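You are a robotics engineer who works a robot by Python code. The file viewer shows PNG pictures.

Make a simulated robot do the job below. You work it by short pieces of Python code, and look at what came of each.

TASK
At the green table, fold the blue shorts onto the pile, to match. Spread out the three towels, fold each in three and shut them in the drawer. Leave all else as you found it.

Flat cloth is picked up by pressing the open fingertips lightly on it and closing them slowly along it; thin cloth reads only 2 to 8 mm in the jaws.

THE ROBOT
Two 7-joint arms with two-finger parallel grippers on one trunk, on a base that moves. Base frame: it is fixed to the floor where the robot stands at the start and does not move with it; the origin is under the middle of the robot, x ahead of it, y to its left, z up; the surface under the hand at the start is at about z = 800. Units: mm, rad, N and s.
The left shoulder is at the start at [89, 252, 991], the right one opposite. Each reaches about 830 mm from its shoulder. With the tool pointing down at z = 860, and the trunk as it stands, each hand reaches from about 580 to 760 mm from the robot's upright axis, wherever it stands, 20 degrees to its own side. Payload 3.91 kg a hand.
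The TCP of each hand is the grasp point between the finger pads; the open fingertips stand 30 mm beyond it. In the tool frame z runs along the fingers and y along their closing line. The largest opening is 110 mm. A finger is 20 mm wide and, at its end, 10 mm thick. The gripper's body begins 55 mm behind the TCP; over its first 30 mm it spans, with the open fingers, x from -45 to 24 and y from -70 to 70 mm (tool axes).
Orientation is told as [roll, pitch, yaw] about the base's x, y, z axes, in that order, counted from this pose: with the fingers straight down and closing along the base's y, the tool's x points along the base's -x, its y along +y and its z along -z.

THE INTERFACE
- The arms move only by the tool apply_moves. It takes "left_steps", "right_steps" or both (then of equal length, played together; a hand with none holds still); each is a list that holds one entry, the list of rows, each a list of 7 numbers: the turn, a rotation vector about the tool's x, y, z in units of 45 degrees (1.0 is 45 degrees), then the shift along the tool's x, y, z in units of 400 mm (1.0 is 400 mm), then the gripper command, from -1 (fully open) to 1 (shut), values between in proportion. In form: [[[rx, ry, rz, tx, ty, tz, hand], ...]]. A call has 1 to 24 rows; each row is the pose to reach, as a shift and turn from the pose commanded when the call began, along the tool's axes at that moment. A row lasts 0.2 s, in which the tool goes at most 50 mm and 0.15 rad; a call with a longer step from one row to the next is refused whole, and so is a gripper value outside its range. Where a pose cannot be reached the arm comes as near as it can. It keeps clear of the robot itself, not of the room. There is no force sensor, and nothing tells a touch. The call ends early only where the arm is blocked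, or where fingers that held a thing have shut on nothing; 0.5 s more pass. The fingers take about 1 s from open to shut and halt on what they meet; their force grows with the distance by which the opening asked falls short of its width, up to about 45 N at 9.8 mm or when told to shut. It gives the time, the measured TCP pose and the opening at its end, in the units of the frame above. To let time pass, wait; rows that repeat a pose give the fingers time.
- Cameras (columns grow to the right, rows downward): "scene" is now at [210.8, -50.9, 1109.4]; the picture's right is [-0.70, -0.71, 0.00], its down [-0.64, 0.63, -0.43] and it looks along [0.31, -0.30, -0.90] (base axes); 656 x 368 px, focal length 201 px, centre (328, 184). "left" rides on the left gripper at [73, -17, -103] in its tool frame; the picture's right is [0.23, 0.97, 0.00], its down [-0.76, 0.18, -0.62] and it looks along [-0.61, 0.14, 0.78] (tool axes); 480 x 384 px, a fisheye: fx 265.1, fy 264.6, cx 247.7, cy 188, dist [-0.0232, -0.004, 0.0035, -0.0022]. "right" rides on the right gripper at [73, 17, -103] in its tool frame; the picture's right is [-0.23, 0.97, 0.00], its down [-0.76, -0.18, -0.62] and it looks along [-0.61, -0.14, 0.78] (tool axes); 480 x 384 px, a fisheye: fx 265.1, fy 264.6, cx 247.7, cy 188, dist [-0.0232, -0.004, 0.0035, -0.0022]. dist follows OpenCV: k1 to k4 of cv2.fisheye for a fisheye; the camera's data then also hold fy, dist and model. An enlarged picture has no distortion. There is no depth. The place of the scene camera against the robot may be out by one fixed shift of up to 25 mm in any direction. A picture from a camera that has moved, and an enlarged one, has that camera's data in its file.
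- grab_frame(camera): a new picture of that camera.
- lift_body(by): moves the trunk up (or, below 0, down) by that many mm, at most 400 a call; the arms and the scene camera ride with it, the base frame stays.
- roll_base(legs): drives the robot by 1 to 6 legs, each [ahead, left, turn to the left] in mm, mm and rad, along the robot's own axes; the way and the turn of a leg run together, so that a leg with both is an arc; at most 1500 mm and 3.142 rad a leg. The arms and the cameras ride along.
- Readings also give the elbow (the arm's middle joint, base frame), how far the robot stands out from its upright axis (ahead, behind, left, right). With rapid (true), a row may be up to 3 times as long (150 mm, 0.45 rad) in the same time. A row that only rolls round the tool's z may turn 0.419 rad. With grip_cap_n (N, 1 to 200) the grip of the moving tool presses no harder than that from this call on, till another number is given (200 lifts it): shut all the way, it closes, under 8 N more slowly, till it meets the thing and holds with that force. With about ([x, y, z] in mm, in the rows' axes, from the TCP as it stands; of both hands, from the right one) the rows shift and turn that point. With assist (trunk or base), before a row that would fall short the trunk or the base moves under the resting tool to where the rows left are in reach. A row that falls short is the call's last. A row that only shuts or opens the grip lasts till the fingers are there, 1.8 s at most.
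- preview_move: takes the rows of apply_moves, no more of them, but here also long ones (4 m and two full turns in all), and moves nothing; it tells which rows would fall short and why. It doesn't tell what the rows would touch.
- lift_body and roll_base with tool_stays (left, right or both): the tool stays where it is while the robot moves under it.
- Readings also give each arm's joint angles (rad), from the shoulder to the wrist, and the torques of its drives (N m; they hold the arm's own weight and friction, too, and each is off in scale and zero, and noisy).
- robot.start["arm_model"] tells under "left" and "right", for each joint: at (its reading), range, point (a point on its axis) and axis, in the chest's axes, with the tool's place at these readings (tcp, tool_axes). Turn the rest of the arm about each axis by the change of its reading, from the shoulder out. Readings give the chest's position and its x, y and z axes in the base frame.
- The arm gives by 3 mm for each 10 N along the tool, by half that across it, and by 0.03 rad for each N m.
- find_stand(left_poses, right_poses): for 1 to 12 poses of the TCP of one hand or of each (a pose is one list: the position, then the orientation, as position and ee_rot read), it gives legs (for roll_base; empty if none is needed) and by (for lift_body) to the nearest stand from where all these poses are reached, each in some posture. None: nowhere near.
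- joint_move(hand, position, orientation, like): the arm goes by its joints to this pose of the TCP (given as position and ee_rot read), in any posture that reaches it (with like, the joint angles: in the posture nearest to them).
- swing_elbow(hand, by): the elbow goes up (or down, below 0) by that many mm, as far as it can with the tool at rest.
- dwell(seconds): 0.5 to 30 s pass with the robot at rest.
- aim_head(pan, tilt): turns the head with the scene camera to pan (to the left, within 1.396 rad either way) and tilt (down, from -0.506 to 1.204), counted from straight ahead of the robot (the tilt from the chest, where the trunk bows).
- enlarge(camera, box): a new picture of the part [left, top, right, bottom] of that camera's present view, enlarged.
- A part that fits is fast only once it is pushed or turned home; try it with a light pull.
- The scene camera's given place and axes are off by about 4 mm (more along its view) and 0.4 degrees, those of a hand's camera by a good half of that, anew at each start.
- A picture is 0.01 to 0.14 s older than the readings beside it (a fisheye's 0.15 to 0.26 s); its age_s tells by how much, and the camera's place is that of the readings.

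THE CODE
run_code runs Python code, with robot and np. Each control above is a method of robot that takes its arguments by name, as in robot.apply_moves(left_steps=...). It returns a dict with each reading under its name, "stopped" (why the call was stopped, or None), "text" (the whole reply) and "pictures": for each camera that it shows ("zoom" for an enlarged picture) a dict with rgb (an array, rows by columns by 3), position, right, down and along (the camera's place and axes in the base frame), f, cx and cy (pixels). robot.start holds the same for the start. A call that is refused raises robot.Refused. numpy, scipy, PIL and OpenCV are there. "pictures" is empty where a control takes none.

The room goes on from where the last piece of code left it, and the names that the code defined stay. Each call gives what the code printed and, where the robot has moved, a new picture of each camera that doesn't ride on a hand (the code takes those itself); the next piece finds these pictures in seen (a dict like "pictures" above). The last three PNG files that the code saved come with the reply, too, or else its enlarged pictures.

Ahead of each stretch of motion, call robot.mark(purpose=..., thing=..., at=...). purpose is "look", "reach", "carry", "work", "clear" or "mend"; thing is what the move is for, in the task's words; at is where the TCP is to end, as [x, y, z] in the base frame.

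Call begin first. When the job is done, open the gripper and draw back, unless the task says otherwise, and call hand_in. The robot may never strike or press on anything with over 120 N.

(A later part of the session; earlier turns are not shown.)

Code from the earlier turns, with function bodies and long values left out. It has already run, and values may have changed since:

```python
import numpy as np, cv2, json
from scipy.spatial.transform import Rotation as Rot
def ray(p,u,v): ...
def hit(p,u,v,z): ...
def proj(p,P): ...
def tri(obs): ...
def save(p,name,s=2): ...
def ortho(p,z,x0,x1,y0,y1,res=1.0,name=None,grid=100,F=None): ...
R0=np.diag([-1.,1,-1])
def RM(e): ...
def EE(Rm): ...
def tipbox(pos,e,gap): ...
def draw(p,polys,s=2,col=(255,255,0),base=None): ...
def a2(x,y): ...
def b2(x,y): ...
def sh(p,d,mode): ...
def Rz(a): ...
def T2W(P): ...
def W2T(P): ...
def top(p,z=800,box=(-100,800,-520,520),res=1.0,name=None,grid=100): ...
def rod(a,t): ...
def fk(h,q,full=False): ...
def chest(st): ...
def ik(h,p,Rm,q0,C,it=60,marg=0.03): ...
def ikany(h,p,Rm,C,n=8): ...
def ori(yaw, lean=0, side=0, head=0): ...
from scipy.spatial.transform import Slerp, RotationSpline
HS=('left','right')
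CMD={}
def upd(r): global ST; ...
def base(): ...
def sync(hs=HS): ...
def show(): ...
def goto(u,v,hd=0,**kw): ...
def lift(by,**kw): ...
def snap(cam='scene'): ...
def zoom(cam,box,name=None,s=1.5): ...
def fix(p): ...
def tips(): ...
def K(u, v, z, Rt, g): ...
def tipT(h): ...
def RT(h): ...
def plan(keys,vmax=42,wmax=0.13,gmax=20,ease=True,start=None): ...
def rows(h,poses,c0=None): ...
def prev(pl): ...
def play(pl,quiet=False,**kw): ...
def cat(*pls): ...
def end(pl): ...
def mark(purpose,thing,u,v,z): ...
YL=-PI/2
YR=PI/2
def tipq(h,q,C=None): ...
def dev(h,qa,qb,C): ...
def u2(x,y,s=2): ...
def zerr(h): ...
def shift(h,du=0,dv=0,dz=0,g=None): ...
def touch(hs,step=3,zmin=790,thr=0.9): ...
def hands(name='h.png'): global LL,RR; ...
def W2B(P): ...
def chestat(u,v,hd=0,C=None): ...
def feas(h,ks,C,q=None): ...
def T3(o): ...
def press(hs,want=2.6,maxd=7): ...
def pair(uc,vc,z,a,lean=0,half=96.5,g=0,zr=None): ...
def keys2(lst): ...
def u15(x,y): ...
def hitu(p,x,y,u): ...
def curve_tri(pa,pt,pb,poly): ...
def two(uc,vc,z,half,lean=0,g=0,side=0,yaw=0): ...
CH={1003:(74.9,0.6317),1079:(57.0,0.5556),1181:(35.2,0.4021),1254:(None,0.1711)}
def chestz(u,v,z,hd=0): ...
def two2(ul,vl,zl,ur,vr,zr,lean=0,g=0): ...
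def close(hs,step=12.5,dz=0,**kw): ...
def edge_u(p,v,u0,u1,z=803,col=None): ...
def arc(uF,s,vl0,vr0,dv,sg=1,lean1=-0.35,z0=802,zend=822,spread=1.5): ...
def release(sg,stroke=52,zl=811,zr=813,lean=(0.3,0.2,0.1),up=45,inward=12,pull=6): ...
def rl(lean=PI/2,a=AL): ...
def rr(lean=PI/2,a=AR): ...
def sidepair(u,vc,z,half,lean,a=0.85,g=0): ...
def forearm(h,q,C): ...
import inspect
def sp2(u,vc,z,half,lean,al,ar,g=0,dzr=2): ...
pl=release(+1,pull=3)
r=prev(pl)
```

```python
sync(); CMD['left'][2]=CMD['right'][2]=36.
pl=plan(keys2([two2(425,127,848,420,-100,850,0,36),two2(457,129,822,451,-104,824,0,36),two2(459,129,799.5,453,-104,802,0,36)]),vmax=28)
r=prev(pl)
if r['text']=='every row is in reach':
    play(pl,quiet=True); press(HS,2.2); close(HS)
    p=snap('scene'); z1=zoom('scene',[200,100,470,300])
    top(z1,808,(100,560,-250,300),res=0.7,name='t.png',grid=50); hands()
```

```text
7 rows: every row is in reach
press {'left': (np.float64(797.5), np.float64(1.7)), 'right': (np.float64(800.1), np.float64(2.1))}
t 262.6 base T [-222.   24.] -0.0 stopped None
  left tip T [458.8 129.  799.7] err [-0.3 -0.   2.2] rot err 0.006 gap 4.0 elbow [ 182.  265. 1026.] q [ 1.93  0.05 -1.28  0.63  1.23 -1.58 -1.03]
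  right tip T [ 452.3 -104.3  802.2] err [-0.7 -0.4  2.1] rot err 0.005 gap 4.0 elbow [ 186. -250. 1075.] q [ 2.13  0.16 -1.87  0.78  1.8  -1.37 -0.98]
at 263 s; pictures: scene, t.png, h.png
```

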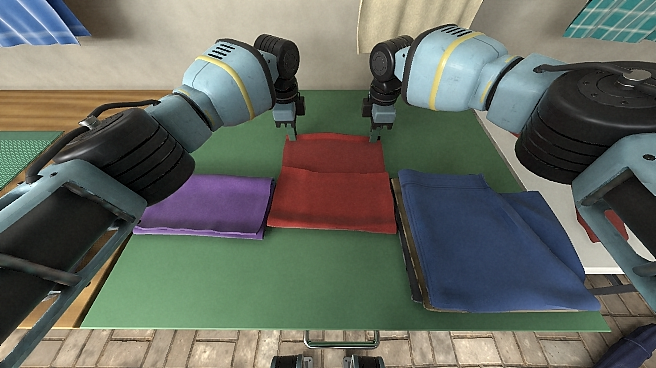

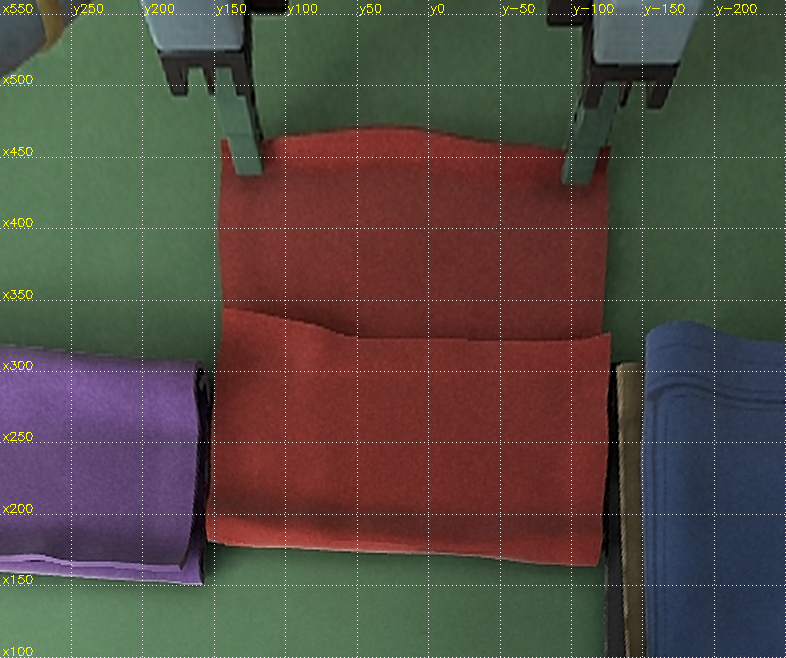

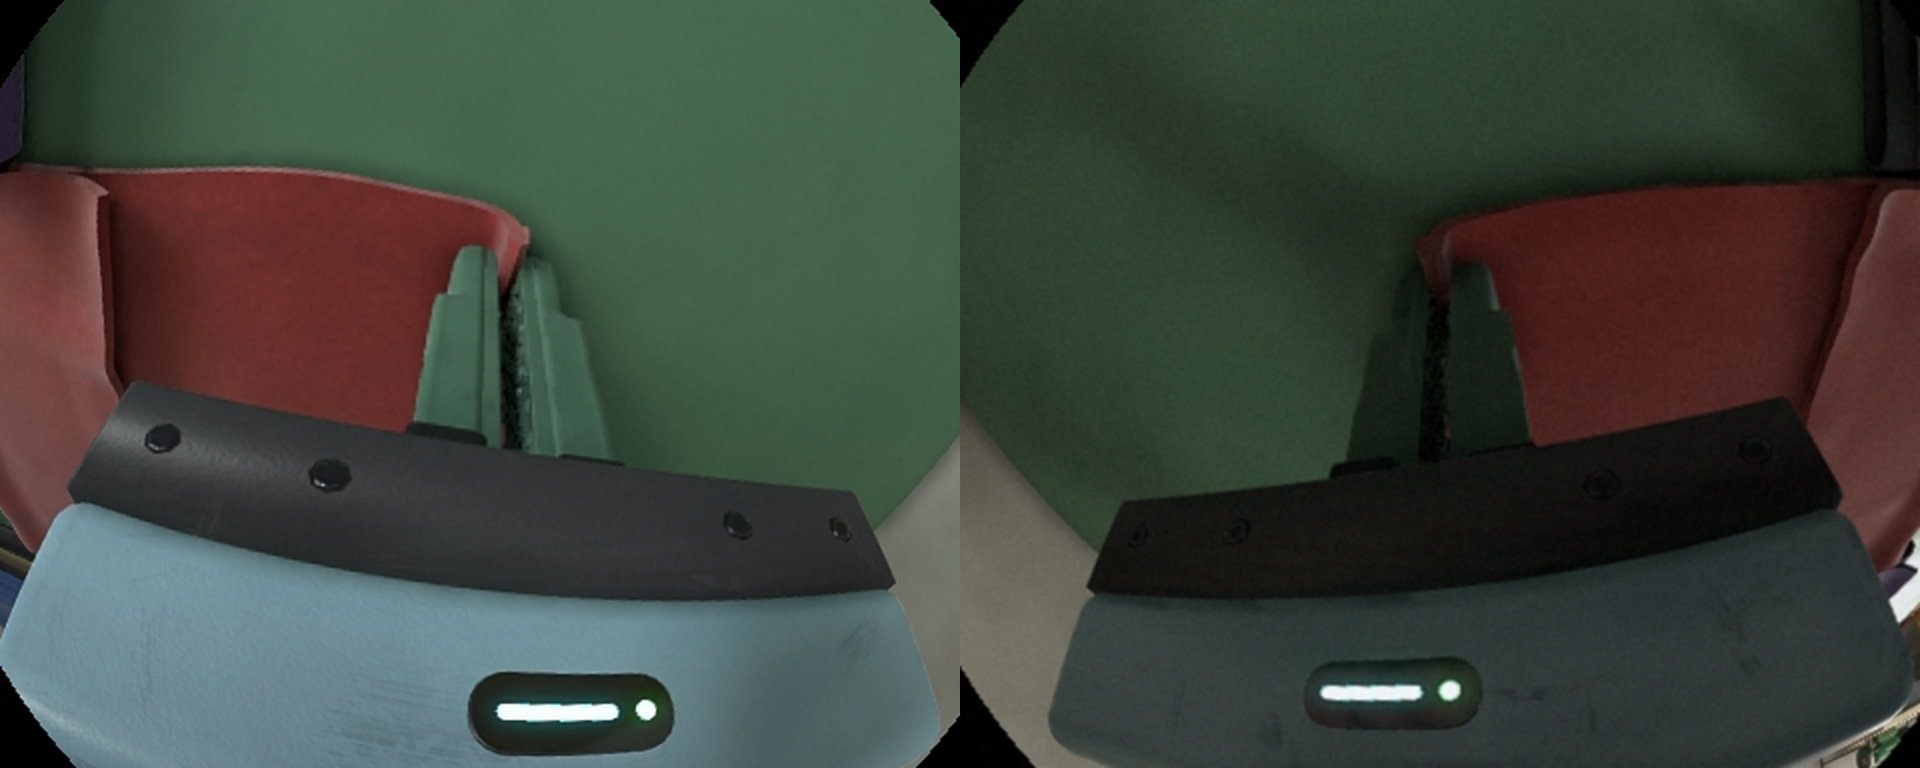

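```python
def arc2(Fl,sl,Fr,sr,vl0,vr0,dv,**kw):
    a=arc(Fl,sl,vl0,vr0,dv,**kw); b=arc(Fr,sr,vl0,vr0,dv,**kw)
    return [(x[0],y[1]) for x,y in zip(a,b)]
mark('work','red towel (second fold)',217,20,826)
pl=plan(keys2(arc2(337,124,326,128,129,-104,7,sg=-1,lean1=0.35,zend=826)),vmax=30)
r=prev(pl)
if r['text']=='every row is in reach':
    play(pl)
    p=snap('scene'); z1=zoom('scene',[200,100,470,300])
    top(z1,812,(100,560,-250,300),res=0.7,name='t.png',grid=50); hands()
```

```text
14 rows: every row is in reach
t 265.7 base T [-222.   24.] -0.0 stopped None
  left tip T [225.2 137.5 824.5] err [ 0.3 -0.  -1.5] rot err 0.005 gap 4.0 elbow [130. 442. 990.] q [ 1.79  0.6  -1.39  2.24  1.   -1.73 -0.03]
  right tip T [209.3 -98.  826.9] err [-0.4  0.4 -1. ] rot err 0.011 gap 4.0 elbow [ 138. -386. 1148.] q [ 2.4   0.58 -2.02  2.31  1.19 -1.25  0.24]
at 266 s; pictures: scene, t.png, h.png
```

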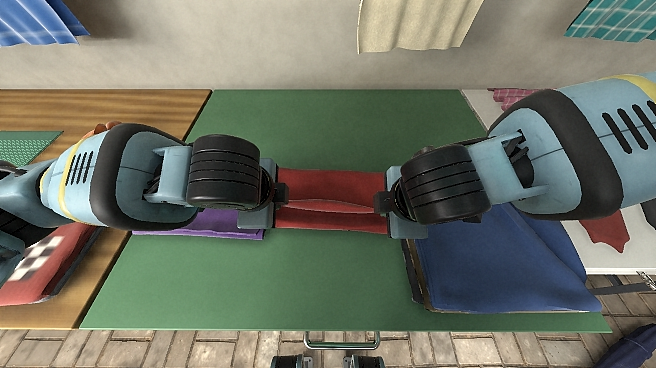

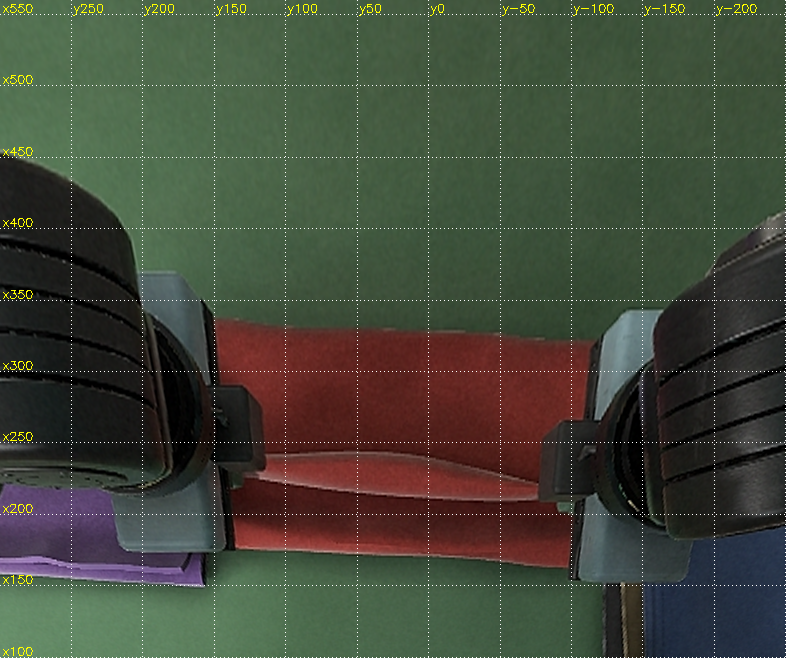

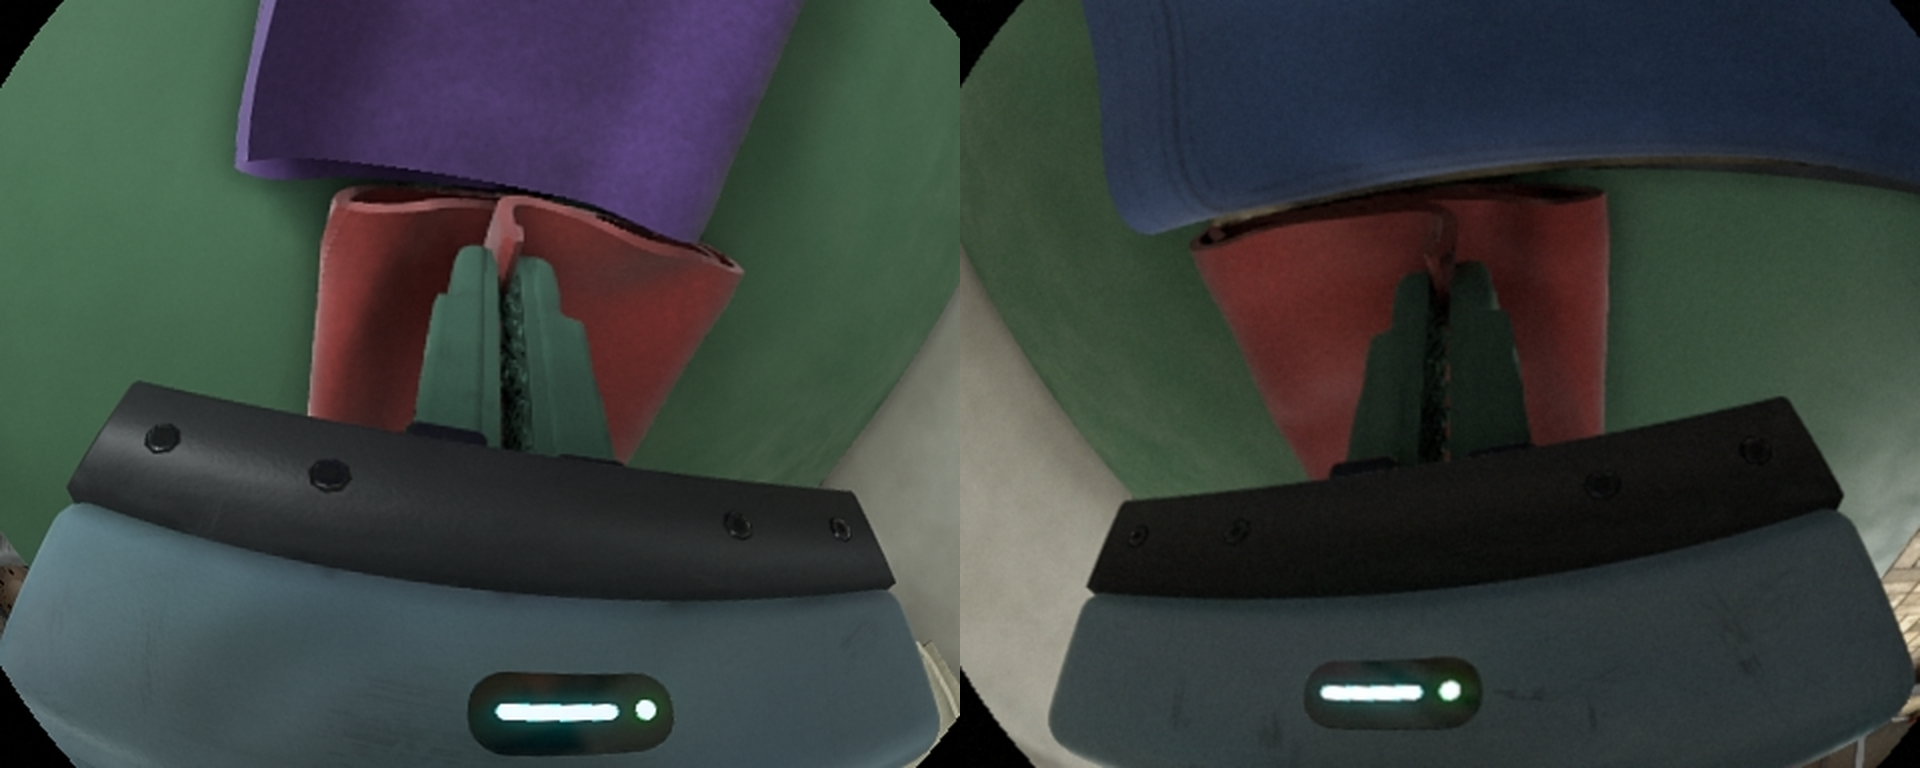

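```python
mark('clear','red towel',152,20,860)
pl=release(-1,zl=820,zr=822,pull=4,stroke=50,inward=8,up=35)
r=prev(pl)
if r['text']=='every row is in reach':
    play(pl)
    p=snap('scene'); z1=zoom('scene',[200,100,470,300])
    top(z1,812,(100,560,-250,300),res=0.7,name='t.png',grid=50); hands()
```

```text
8 rows: every row is in reach
t 267.9 base T [-222.   24.] -0.0 stopped None
  left tip T [159.6 129.4 854.5] err [ 0.6 -0.1 -0.5] rot err 0.0 gap 36.5 elbow [ 144.  434. 1023.] q [ 1.91  0.57 -1.37  2.22  1.48 -1.75  0.04]
  right tip T [143.4 -90.7 856.8] err [-0.4 -0.2 -0.2] rot err 0.007 gap 37.0 elbow [ 134. -387. 1161.] q [ 2.44  0.59 -1.91  2.28  1.68 -1.28  0.07]
at 268 s; pictures: scene, t.png, h.png
```

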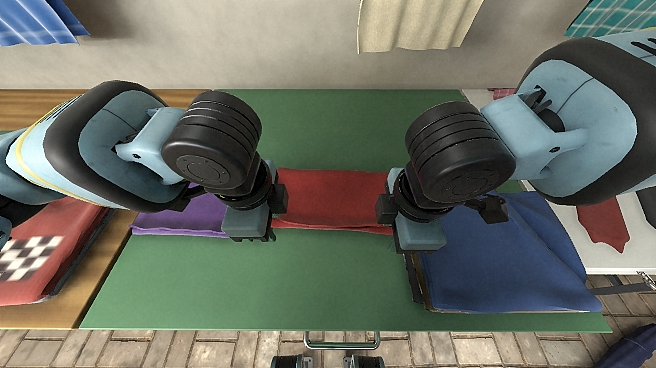

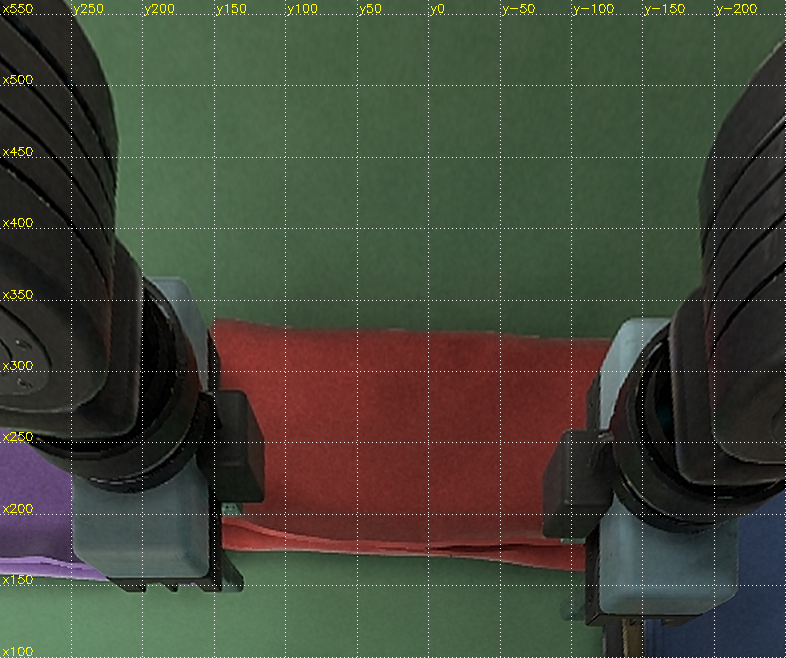

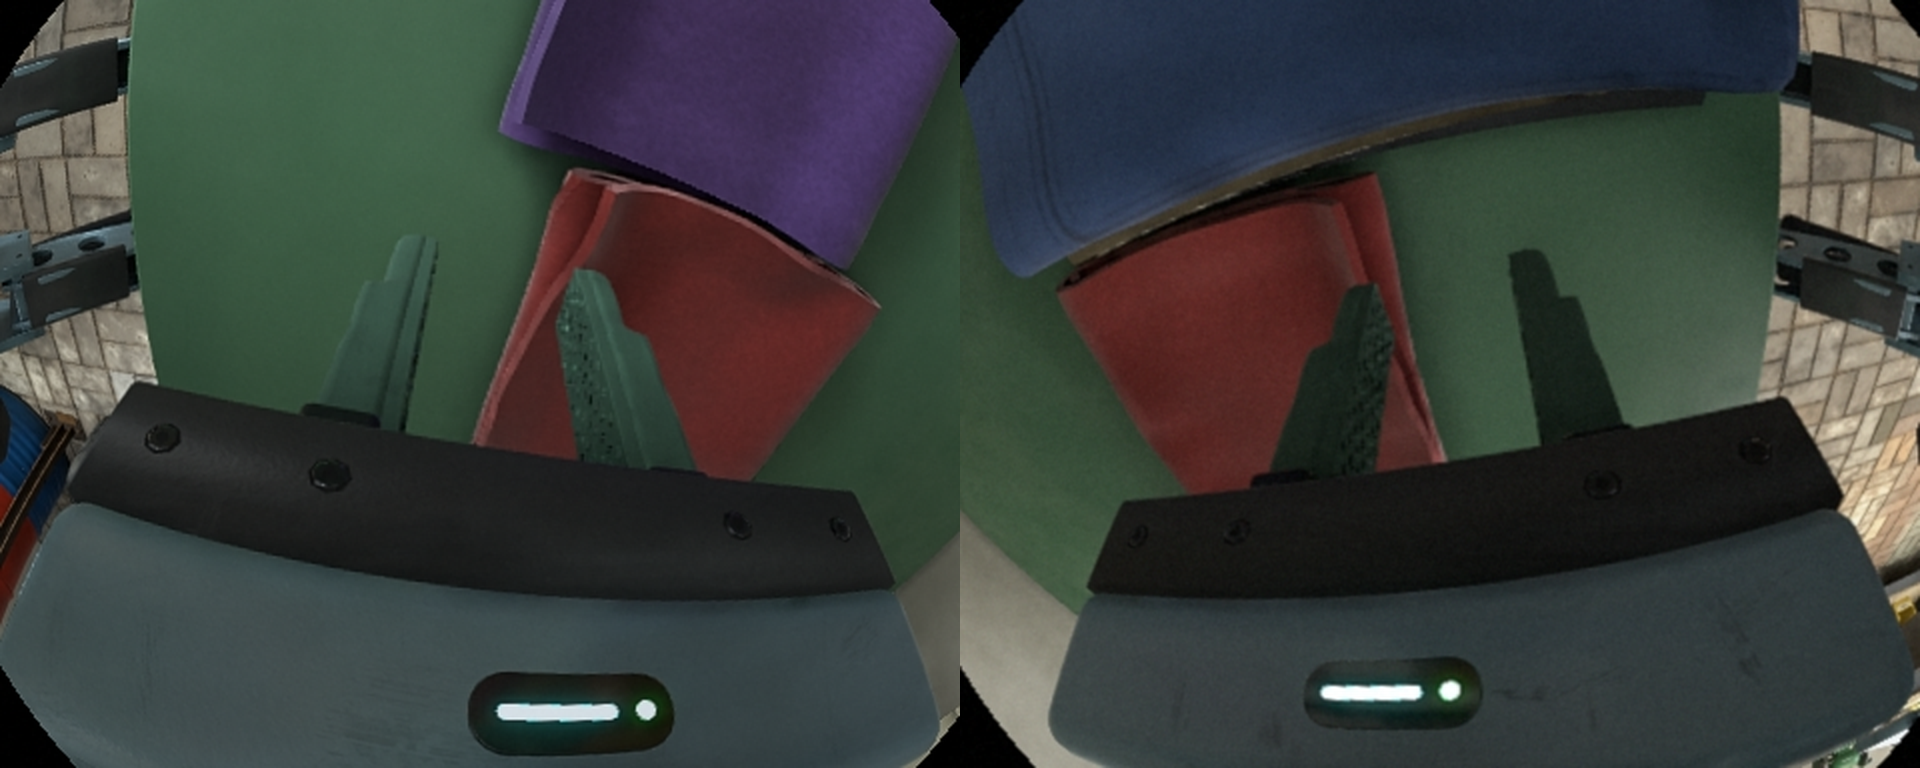

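```python
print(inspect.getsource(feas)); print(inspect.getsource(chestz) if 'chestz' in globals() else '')
G=80
A=plan(keys2([two2(235,116,850,220,-78,852,0,G),two2(256,112,825,241,-74,827,0,G),two2(257,112,806,242,-74,808,0,G)]),vmax=28)
B=plan(keys2([two2(160,112,806,146,-74,808,0,G),two2(90,116,806,78,-70,808,0,G),two2(73,160,806,62,-26,808,0,G),two2(73,395,806,62,209,808,0,G)]),vmax=30,start=end(A))
r=prev(cat(A,B))
print(robot.find_stand(left_poses=[list(k[0])+list(Rot.from_matrix(k[1]@R0.T).as_euler('xyz')) for k in [A['left'][-1],B['left'][7],B['left'][-1]]],right_poses=[list(k[0])+list(Rot.from_matrix(k[1]@R0.T).as_euler('xyz')) for k in [A['right'][-1],B['right'][7],B['right'][-1]]]))
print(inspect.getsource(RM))
```

```text
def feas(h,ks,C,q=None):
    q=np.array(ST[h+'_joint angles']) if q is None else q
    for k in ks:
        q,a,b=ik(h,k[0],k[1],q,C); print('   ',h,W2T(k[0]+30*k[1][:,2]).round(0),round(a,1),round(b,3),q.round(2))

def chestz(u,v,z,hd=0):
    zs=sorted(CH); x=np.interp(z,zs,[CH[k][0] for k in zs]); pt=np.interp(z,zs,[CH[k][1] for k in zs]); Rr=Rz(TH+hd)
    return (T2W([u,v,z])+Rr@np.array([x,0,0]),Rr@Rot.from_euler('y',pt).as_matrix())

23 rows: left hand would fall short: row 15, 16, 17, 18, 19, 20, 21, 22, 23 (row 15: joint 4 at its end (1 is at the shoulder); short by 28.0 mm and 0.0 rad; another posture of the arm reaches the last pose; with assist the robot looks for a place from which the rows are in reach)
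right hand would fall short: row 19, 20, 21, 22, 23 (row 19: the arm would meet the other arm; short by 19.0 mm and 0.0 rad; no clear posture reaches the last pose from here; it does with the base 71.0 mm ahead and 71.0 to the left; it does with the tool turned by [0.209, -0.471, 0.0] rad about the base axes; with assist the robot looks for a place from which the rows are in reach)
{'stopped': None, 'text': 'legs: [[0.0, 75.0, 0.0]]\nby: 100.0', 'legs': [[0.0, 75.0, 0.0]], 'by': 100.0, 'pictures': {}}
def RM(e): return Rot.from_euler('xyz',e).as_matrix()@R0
at 268 s; pictures: scene
```

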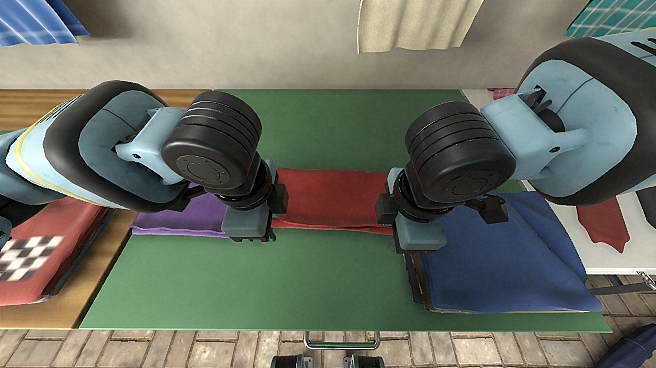

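```python
print(CH)
for zc in (1190,1254):
    print('trunk',zc)
    C=chestz(-222,24,zc)
    feas('left',[A['left'][-1],B['left'][4],B['left'][8],B['left'][12],B['left'][-1]],C)
    feas('right',[A['right'][-1],B['right'][4],B['right'][8],B['right'][12],B['right'][-1]],C)
    C=chestz(-192,-176,zc)
    for lean in (1.2,1.45):
        ks=[sidepair(400,-176,1000,115,0.7,0.6),sidepair(500,-176,1000,120,lean,0.8),sidepair(578,-176,995,103,lean,0.8)]
        feas('left',[k[0] for k in ks],C,np.array([1.33,.64,-.7,1.94,1.2,-1.51,.93])); feas('right',[k[1] for k in ks],C,np.array([1.8,.7,-1.5,1.9,1.5,-1.0,1.0]))
```

```text
{1003: (74.9, 0.6317), 1079: (57.0, 0.5556), 1181: (35.2, 0.4021), 1254: (np.float64(-4.858198367572496), 0.1711)}
trunk 1190
    left [257. 112. 806.] 0.0 0.0 [ 1.59  0.42 -1.57  1.61  1.24 -1.44 -0.36]
    left [126. 113. 806.] 0.0 0.0 [ 1.53  0.53 -1.64  2.08  1.12 -1.51  0.01]
    left [ 73. 190. 806.] 0.0 0.0 [ 1.49  0.8  -1.69  2.35  1.03 -1.48  0.02]
    left [ 73. 305. 806.] 0.0 0.0 [ 1.51  1.2  -1.72  2.39  1.05 -1.32 -0.31]
    left [ 73. 395. 806.] 0.0 0.0 [ 1.53  1.46 -1.73  2.31  1.13 -1.19 -0.64]
    right [242. -74. 808.] 0.0 0.0 [ 1.98  0.37 -2.1   1.69  1.54 -1.06 -0.25]
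    right [113. -73. 808.] 0.0 0.0 [ 2.02  0.4  -2.18  2.14  1.29 -1.05  0.22]
    right [ 62.   4. 808.] 0.2 0.001 [ 1.95  0.15 -2.1   2.13  1.27 -1.13  0.47]
    right [ 62. 119. 808.] 0.0 0.0 [ 1.88 -0.15 -2.    1.8   1.41 -1.18  0.42]
    right [ 62. 209. 808.] 0.1 0.0 [ 1.59 -0.33 -1.77  1.45  1.25 -1.46  0.26]
    left [ 400.  -61. 1000.] 0.0 0.0 [ 1.21  0.63 -0.7   1.87  1.04 -1.16  0.63]
    left [ 500.  -56. 1000.] 0.0 0.0 [ 1.18  0.55 -0.7   1.46  1.42 -0.6  -0.28]
    left [578. -73. 995.] 0.2 0.0 [ 1.36  0.32 -0.67  0.98  1.62 -0.65 -0.64]
    right [ 400. -291. 1000.] 0.0 0.0 [ 1.76  0.85 -1.46  1.87  1.21 -0.71  0.89]
    right [ 500. -296. 1000.] 0.1 0.0 [ 2.04  0.67 -2.13  1.46  1.3   0.25  0.65]
    right [ 578. -279.  995.] 0.3 0.0 [ 2.05  0.35 -2.38  0.98  1.14  0.48  1.12]
    left [ 400.  -61. 1000.] 0.0 0.0 [ 1.21  0.63 -0.7   1.87  1.04 -1.16  0.63]
    left [ 500.  -56. 1000.] 0.1 0.0 [ 1.16  0.6  -0.8   1.45  1.75 -0.33 -0.74]
    left [578. -73. 995.] 0.2 0.0 [ 1.29  0.32 -0.66  0.98  1.92 -0.52 -1.13]
    right [ 400. -291. 1000.] 0.0 0.0 [ 1.76  0.85 -1.46  1.87  1.21 -0.71  0.89]
    right [ 500. -296. 1000.] 0.0 0.0 [ 1.58  0.74 -1.51  1.45  0.81  0.15  0.59]
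    right [ 578. -279.  995.] 0.2 0.0 [ 1.77  0.47 -1.82  0.98  0.79  0.39  0.85]
trunk 1254
    left [257. 112. 806.] 0.1 0.0 [ 1.36  0.32 -1.68  1.33  1.26 -1.27 -0.5 ]
    left [126. 113. 806.] 0.1 0.0 [ 1.31  0.48 -1.77  1.85  1.08 -1.32 -0.1 ]
    left [ 73. 190. 806.] 0.0 0.0 [ 1.29  0.73 -1.83  2.11  0.97 -1.29 -0.06]
    left [ 73. 305. 806.] 0.0 0.0 [ 1.33  1.07 -1.88  2.14  1.   -1.14 -0.34]
    left [ 73. 395. 806.] 0.0 0.0 [ 1.36  1.28 -1.91  2.07  1.08 -1.03 -0.62]
    right [242. -74. 808.] 0.1 0.0 [ 1.67  0.26 -2.19  1.42  1.59 -0.93 -0.4 ]
    right [113. -73. 808.] 0.1 0.0 [ 1.74  0.3  -2.31  1.91  1.28 -0.88  0.14]
    right [ 62.   4. 808.] 0.0 0.0 [ 1.68  0.1  -2.24  1.91  1.24 -0.97  0.37]
    right [ 62. 119. 808.] 0.0 0.0 [ 1.6  -0.19 -2.14  1.59  1.39 -1.04  0.29]
    right [ 62. 209. 808.] 0.1 0.0 [ 1.31 -0.35 -1.87  1.22  1.23 -1.31  0.1 ]
    left [ 400.  -61. 1000.] 0.0 0.0 [ 0.98  0.6  -0.8   1.67  1.04 -0.98  0.5 ]
    left [ 500.  -56. 1000.] 0.1 0.0 [ 0.99  0.44 -0.72  1.15  1.7  -0.55 -0.69]
    left [578. -73. 995.] 1.2 0.002 [ 1.35  0.06 -0.51  0.19  1.94 -0.77 -1.37]
    right [ 400. -291. 1000.] 0.1 0.001 [ 1.51  0.77 -1.58  1.67  1.23 -0.54  0.79]
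    right [ 500. -296. 1000.] 0.0 0.0 [ 1.72  0.5  -2.23  1.15  1.2   0.43  0.82]
    right [ 578. -279.  995.] 1.2 0.002 [ 1.5   0.06 -2.54  0.19  0.99  0.76  1.53]
    left [ 400.  -61. 1000.] 0.0 0.0 [ 0.98  0.6  -0.8   1.67  1.04 -0.98  0.5 ]
    left [ 500.  -56. 1000.] 0.0 0.0 [ 0.89  0.37 -0.6   1.12  1.96 -0.5  -1.24]
    left [578. -73. 995.] 4.3 0.007 [ 1.28  0.05 -0.38  0.19  2.12 -0.78 -1.8 ]
    right [ 400. -291. 1000.] 0.1 0.001 [ 1.51  0.77 -1.58  1.67  1.23 -0.54  0.79]
    right [ 500. -296. 1000.] 0.0 0.0 [ 1.43  0.57 -1.78  1.12  0.95  0.42  0.57]
    right [ 578. -279.  995.] 4.3 0.007 [ 1.41  0.09 -2.07  0.19  0.8   0.77  1.13]
at 268 s; pictures: none, as the robot has not moved
```

```python
mark('reach','red towel (to slide it out of the lane)',250,19,806)
lift(100,tool_stays='both'); sync(); CMD['left'][2]=CMD['right'][2]=36.; show()
A=plan(keys2([two2(230,118,850,215,-80,852,0,G),two2(255,114,828,240,-76,830,0,G),two2(257,114,810,242,-76,812,0,G)]),vmax=28)
B=plan(keys2([two2(160,114,806,146,-76,808,0,G),two2(90,118,806,78,-72,808,0,G),two2(73,160,806,62,-30,808,0,G),two2(73,397,806,62,207,808,0,G)]),vmax=30,start=end(A))
r=prev(cat(A,B))
```

```text
chest [167.7, -129.8, 1190.4] [0.87, -0.324, -0.3716] None
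t 270.1 base T [-222.   24.] -0.0 stopped None
  left tip T [158.5 130.  853.6] err [0. 0. 0.] rot err 0.0 gap 36.5 elbow [ 109.  434. 1089.] q [ 1.63  0.58 -1.57  2.07  1.25 -1.55 -0.07]
  right tip T [143.2 -90.5 855.7] err [0. 0. 0.] rot err 0.0 gap 37.0 elbow [ 132. -365. 1217.] q [ 2.11  0.51 -2.11  2.14  1.44 -1.11  0.06]
23 rows: every row is in reach
at 270 s; pictures: scene
```

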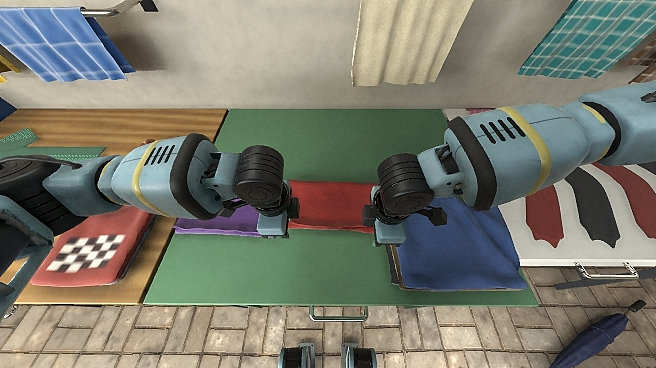

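```python
A=plan(keys2([two2(230,118,850,215,-80,852,0,G),two2(255,114,828,240,-76,830,0,G),two2(257,114,806,242,-76,808,0,G)]),vmax=28)
play(A); press(HS,1.8)
mark('carry','red towel (slide to the front left)',68,302,806)
pl=plan({h:[shift(h,du=-50)] for h in HS},vmax=20); play(pl)
p=snap('scene'); z1=zoom('scene',[150,150,470,330])
top(z1,812,(-30,400,-250,470),res=0.7,name='t.png',grid=50); hands()
```

```text
t 271.6 base T [-222.   25.] -0.0 stopped None
  left tip T [257.3 113.6 807.8] err [ 0.3 -0.5  1.8] rot err 0.002 gap 80.2 elbow [ 124.  387. 1074.] q [ 1.59  0.42 -1.56  1.62  1.24 -1.45 -0.36]
  right tip T [242.7 -75.7 810.2] err [0.6 0.3 2.2] rot err 0.003 gap 79.8 elbow [ 147. -328. 1180.] q [ 1.98  0.39 -2.09  1.7   1.53 -1.06 -0.25]
t 272.8 base T [-222.   25.] -0.0 stopped None
  left tip T [209.2 113.5 807.8] err [ 2.2 -0.6  1.8] rot err 0.004 gap 80.2 elbow [ 116.  404. 1073.] q [ 1.58  0.48 -1.6   1.81  1.2  -1.46 -0.22]
  right tip T [193.9 -75.4 810.1] err [1.7 0.5 2.1] rot err 0.008 gap 79.8 elbow [ 143. -338. 1184.] q [ 1.99  0.42 -2.12  1.89  1.43 -1.06 -0.08]
at 273 s; pictures: scene, t.png, h.png
```

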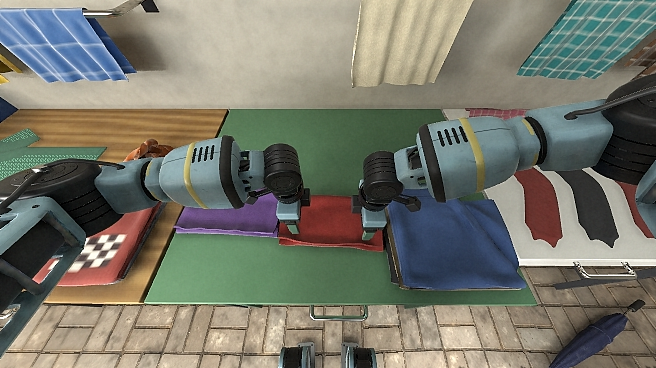

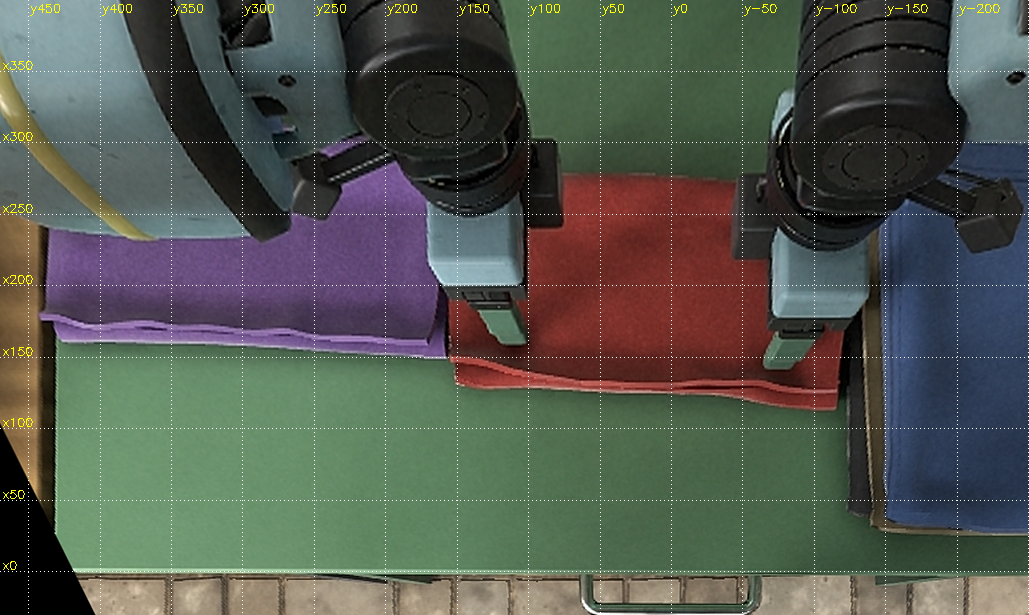

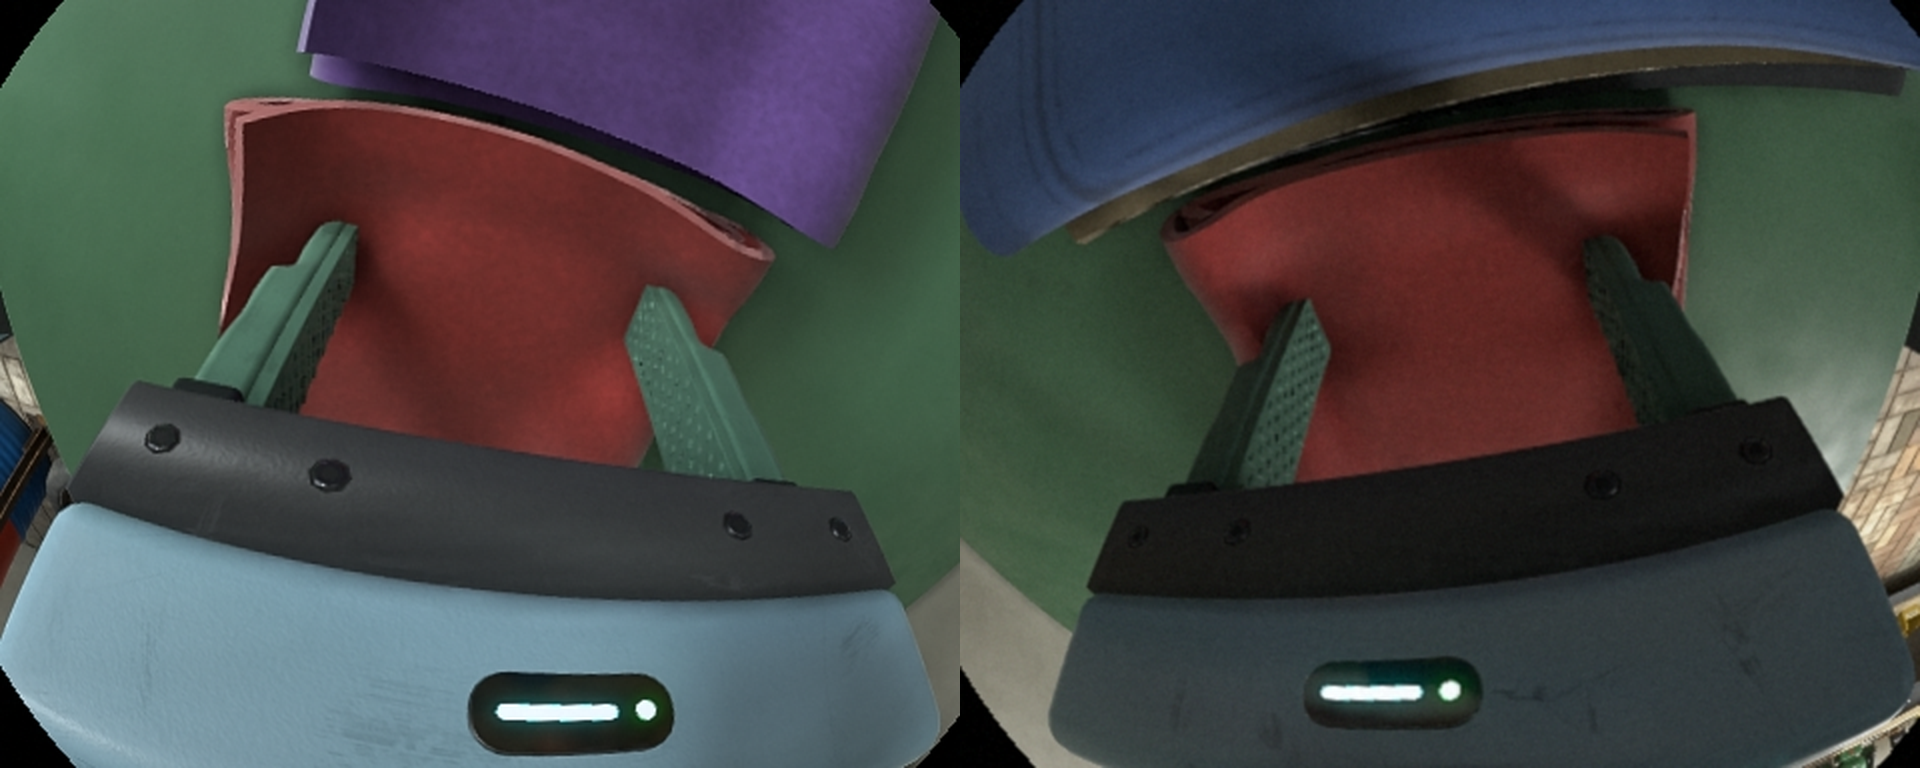

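```python
B=plan(keys2([two2(130,114,806,118,-76,808.3,0,G),two2(78,116,806,71,-74,808.3,0,G),two2(66,150,806,61,-40,808.3,0,G),two2(67,394,806,62,204,808.3,0,G)]),vmax=30)
r=prev(B)
if r['text']=='every row is in reach':
    play(B)
    p=snap('scene'); z1=zoom('scene',[100,150,470,340])
    top(z1,812,(-60,400,-250,480),res=0.7,name='t.png',grid=50); hands()
```

```text
15 rows: every row is in reach
t 277.0 base T [-222.   24.] -0.0 stopped None
  left tip T [ 67.7 392.6 808.2] err [ 0.7 -1.3  2.2] rot err 0.003 gap 80.2 elbow [-117.  606. 1154.] q [ 1.52  1.47 -1.73  2.33  1.12 -1.19 -0.62]
  right tip T [ 61.4 203.6 810.1] err [-0.8 -0.2  1.8] rot err 0.01 gap 79.8 elbow [ 105. -100. 1046.] q [ 1.5  -0.3  -1.68  1.48  1.14 -1.56  0.23]
at 277 s; pictures: scene, t.png, h.png
```

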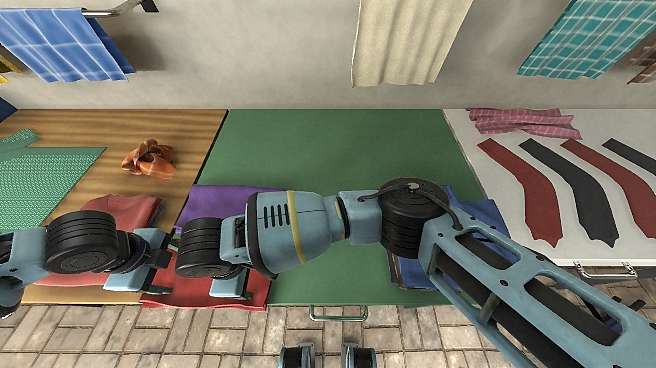

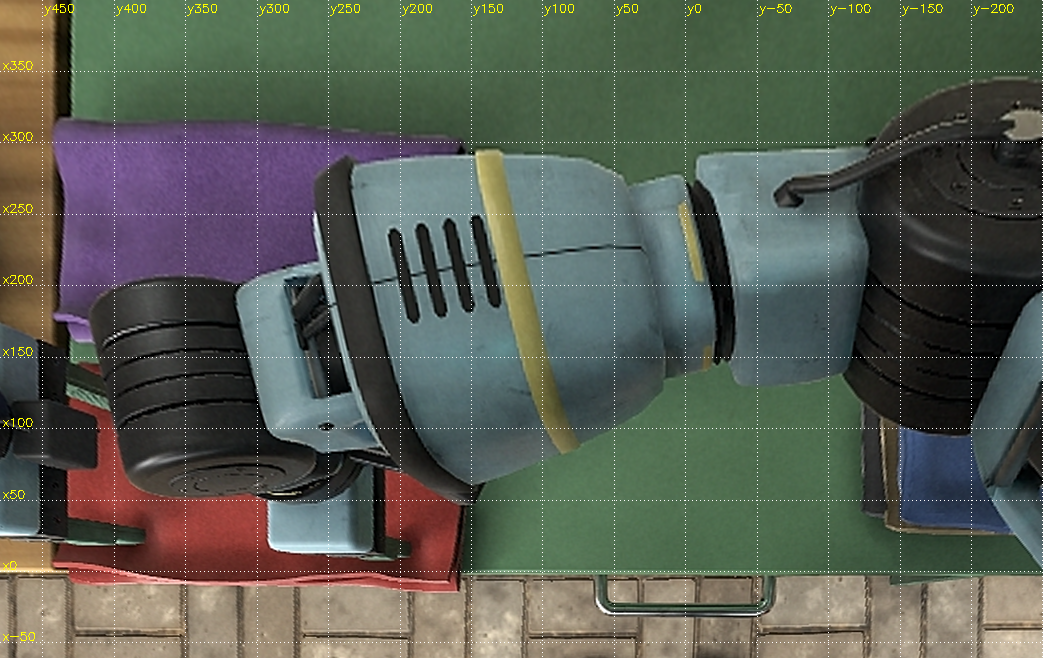

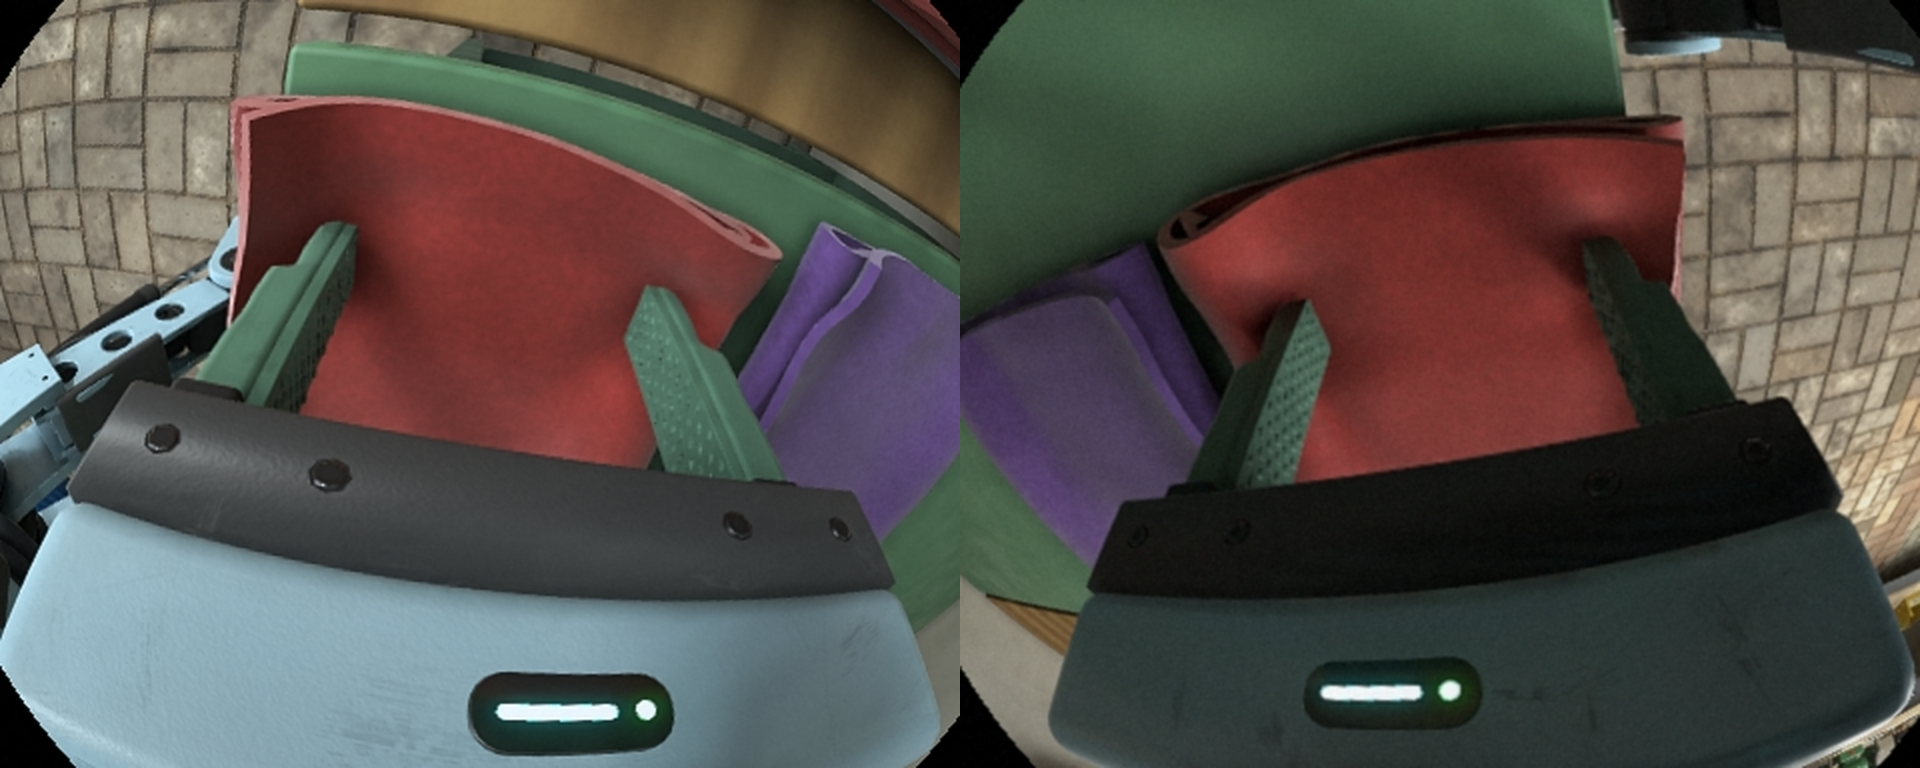

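```python
zc=zoom('scene',[335,0,495,100],'z.png',1.5)
for b,zc_ in [((-222,24),1190),((-222,24),1090),((-195,24),1190),((-195,-60),1190)]:
    print('base',b,'trunk',zc_)
    C=chestz(*b,zc_)
    ks=[sidepair(400,-150,1000,115,0.7,0.6),sidepair(500,-176,1000,120,1.3,0.8),sidepair(578,-176,995,103,1.3,0.8)]
    feas('left',[k[0] for k in ks],C,np.array([1.33,.64,-.7,1.94,1.2,-1.51,.93])); feas('right',[k[1] for k in ks],C,np.array([1.33,.64,-.7,1.94,1.2,-1.51,.93]))
```

```text
base (-222, 24) trunk 1190
    left [ 400.  -35. 1000.] 0.1 0.001 [ 1.39  0.21 -0.92  1.57  0.77 -1.14  0.81]
    left [ 500.  -56. 1000.] 0.1 0.001 [ 1.44  0.18 -1.12  1.14  0.97 -0.27  0.2 ]
    left [578. -73. 995.] 6.4 0.006 [ 1.63 -0.24 -0.7   0.19  2.04 -0.44 -1.32]
    right [ 400. -265. 1000.] 0.1 0.0 [ 1.14  0.87 -0.49  1.62  1.43 -1.14  0.14]
    right [ 500. -296. 1000.] 0.2 0.0 [ 1.17  0.59 -0.28  1.01  1.82 -0.99 -1.01]
    right [ 578. -279.  995.] 10.6 0.02 [ 1.55  0.37 -0.3   0.33  1.81 -1.05 -1.35]
base (-222, 24) trunk 1090
    left [ 400.  -35. 1000.] 0.1 0.0 [ 1.7   0.19 -0.84  1.67  0.85 -1.36  0.9 ]
    left [ 500.  -56. 1000.] 0.0 0.0 [ 1.63  0.19 -0.92  1.37  0.8  -0.57  0.34]
    left [578. -73. 995.] 0.2 0.0 [ 1.83  0.01 -1.02  0.8   1.39 -0.39 -0.22]
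    right [ 400. -265. 1000.] 0.0 0.0 [ 1.45  0.87 -0.4   1.71  1.45 -1.36  0.3 ]
    right [ 500. -296. 1000.] 0.0 0.0 [ 1.38  0.66 -0.22  1.26  1.69 -1.05 -0.68]
    right [ 578. -279.  995.] 0.0 0.0 [ 1.67  0.47 -0.29  0.74  1.68 -1.08 -0.95]
base (-195, 24) trunk 1190
    left [ 400.  -35. 1000.] 0.1 0.0 [ 1.36  0.24 -0.93  1.69  0.74 -1.18  0.88]
    left [ 500.  -56. 1000.] 0.0 0.0 [ 1.37  0.22 -1.07  1.3   0.74 -0.34  0.39]
    left [578. -73. 995.] 0.2 0.0 [ 1.88 -0.04 -2.14  0.67  1.3   0.27  0.84]
    right [ 400. -265. 1000.] 0.0 0.0 [ 1.07  0.93 -0.47  1.73  1.45 -1.11  0.2 ]
    right [ 500. -296. 1000.] 0.1 0.0 [ 1.07  0.65 -0.26  1.18  1.84 -0.95 -0.94]
    right [ 578. -279.  995.] 0.1 0.0 [ 1.41  0.44 -0.32  0.58  1.83 -1.04 -1.22]
base (-195, -60) trunk 1190
    left [ 400.  -35. 1000.] 0.0 0.0 [ 1.29  0.43 -0.83  1.81  0.87 -1.18  0.78]
    left [ 500.  -56. 1000.] 0.0 0.0 [ 1.31  0.4  -0.98  1.41  1.05 -0.36  0.09]
    left [578. -73. 995.] 0.0 0.0 [ 1.47  0.18 -1.02  0.88  1.81 -0.33 -0.7 ]
    right [ 400. -265. 1000.] 0.1 0.0 [ 1.13  0.8  -0.57  1.83  1.25 -1.12  0.42]
    right [ 500. -296. 1000.] 0.1 0.0 [ 1.06  0.62 -0.42  1.35  1.74 -0.75 -0.76]
    right [ 578. -279.  995.] 0.2 0.0 [ 1.32  0.4  -0.43  0.85  1.78 -0.84 -1.03]
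at 277 s; pictures: z.png
```

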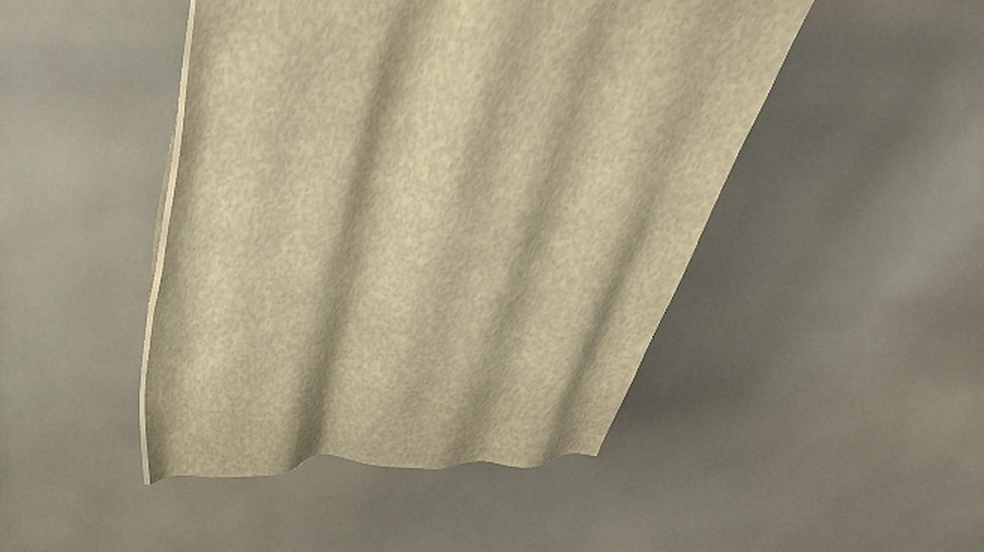

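```python
mark('reach','cream towel',440,-176,1000)
def mid(R1,R2,f): return Slerp([0,1],Rot.from_matrix([R1,R2]))(f).as_matrix()
La,Ra=ori(YL),ori(YR); Lb,Rb=ori(0,1.0,-0.72),ori(0,1.0,0.72)
A=plan(keys2([two2(70,392,835,66,202,838,0,G),
 (K(150,310,900,mid(La,Lb,0.22),66),K(150,70,905,mid(Ra,Rb,0.22),66)),
 (K(300,130,975,mid(La,Lb,0.6),54),K(300,-160,985,mid(Ra,Rb,0.6),54)),
 (K(440,-30,1000,Lb,48),K(440,-305,1005,Rb,48))]),wmax=0.14)
r=prev(A)
if r['text']=='every row is in reach':
    play(A)
    p=snap('scene'); save(p,'s.png'); hands(); L1,R1=LL,RR
```

```text
19 rows: every row is in reach
t 281.4 base T [-222.   25.] -0.0 stopped None
  left tip T [ 441.1  -29.9 1000.4] err [1.1 0.1 0.4] rot err 0.006 gap 49.5 elbow [ 128.  368. 1065.] q [ 1.54  0.36 -1.26  1.5   0.76 -0.59  0.87]
  right tip T [ 440.8 -303.9 1006.7] err [0.8 1.1 1.6] rot err 0.004 gap 47.2 elbow [  -3. -493. 1073.] q [ 1.26  0.99 -0.78  1.39  1.97 -0.77 -0.49]
at 281 s; pictures: scene, s.png, h.png
```

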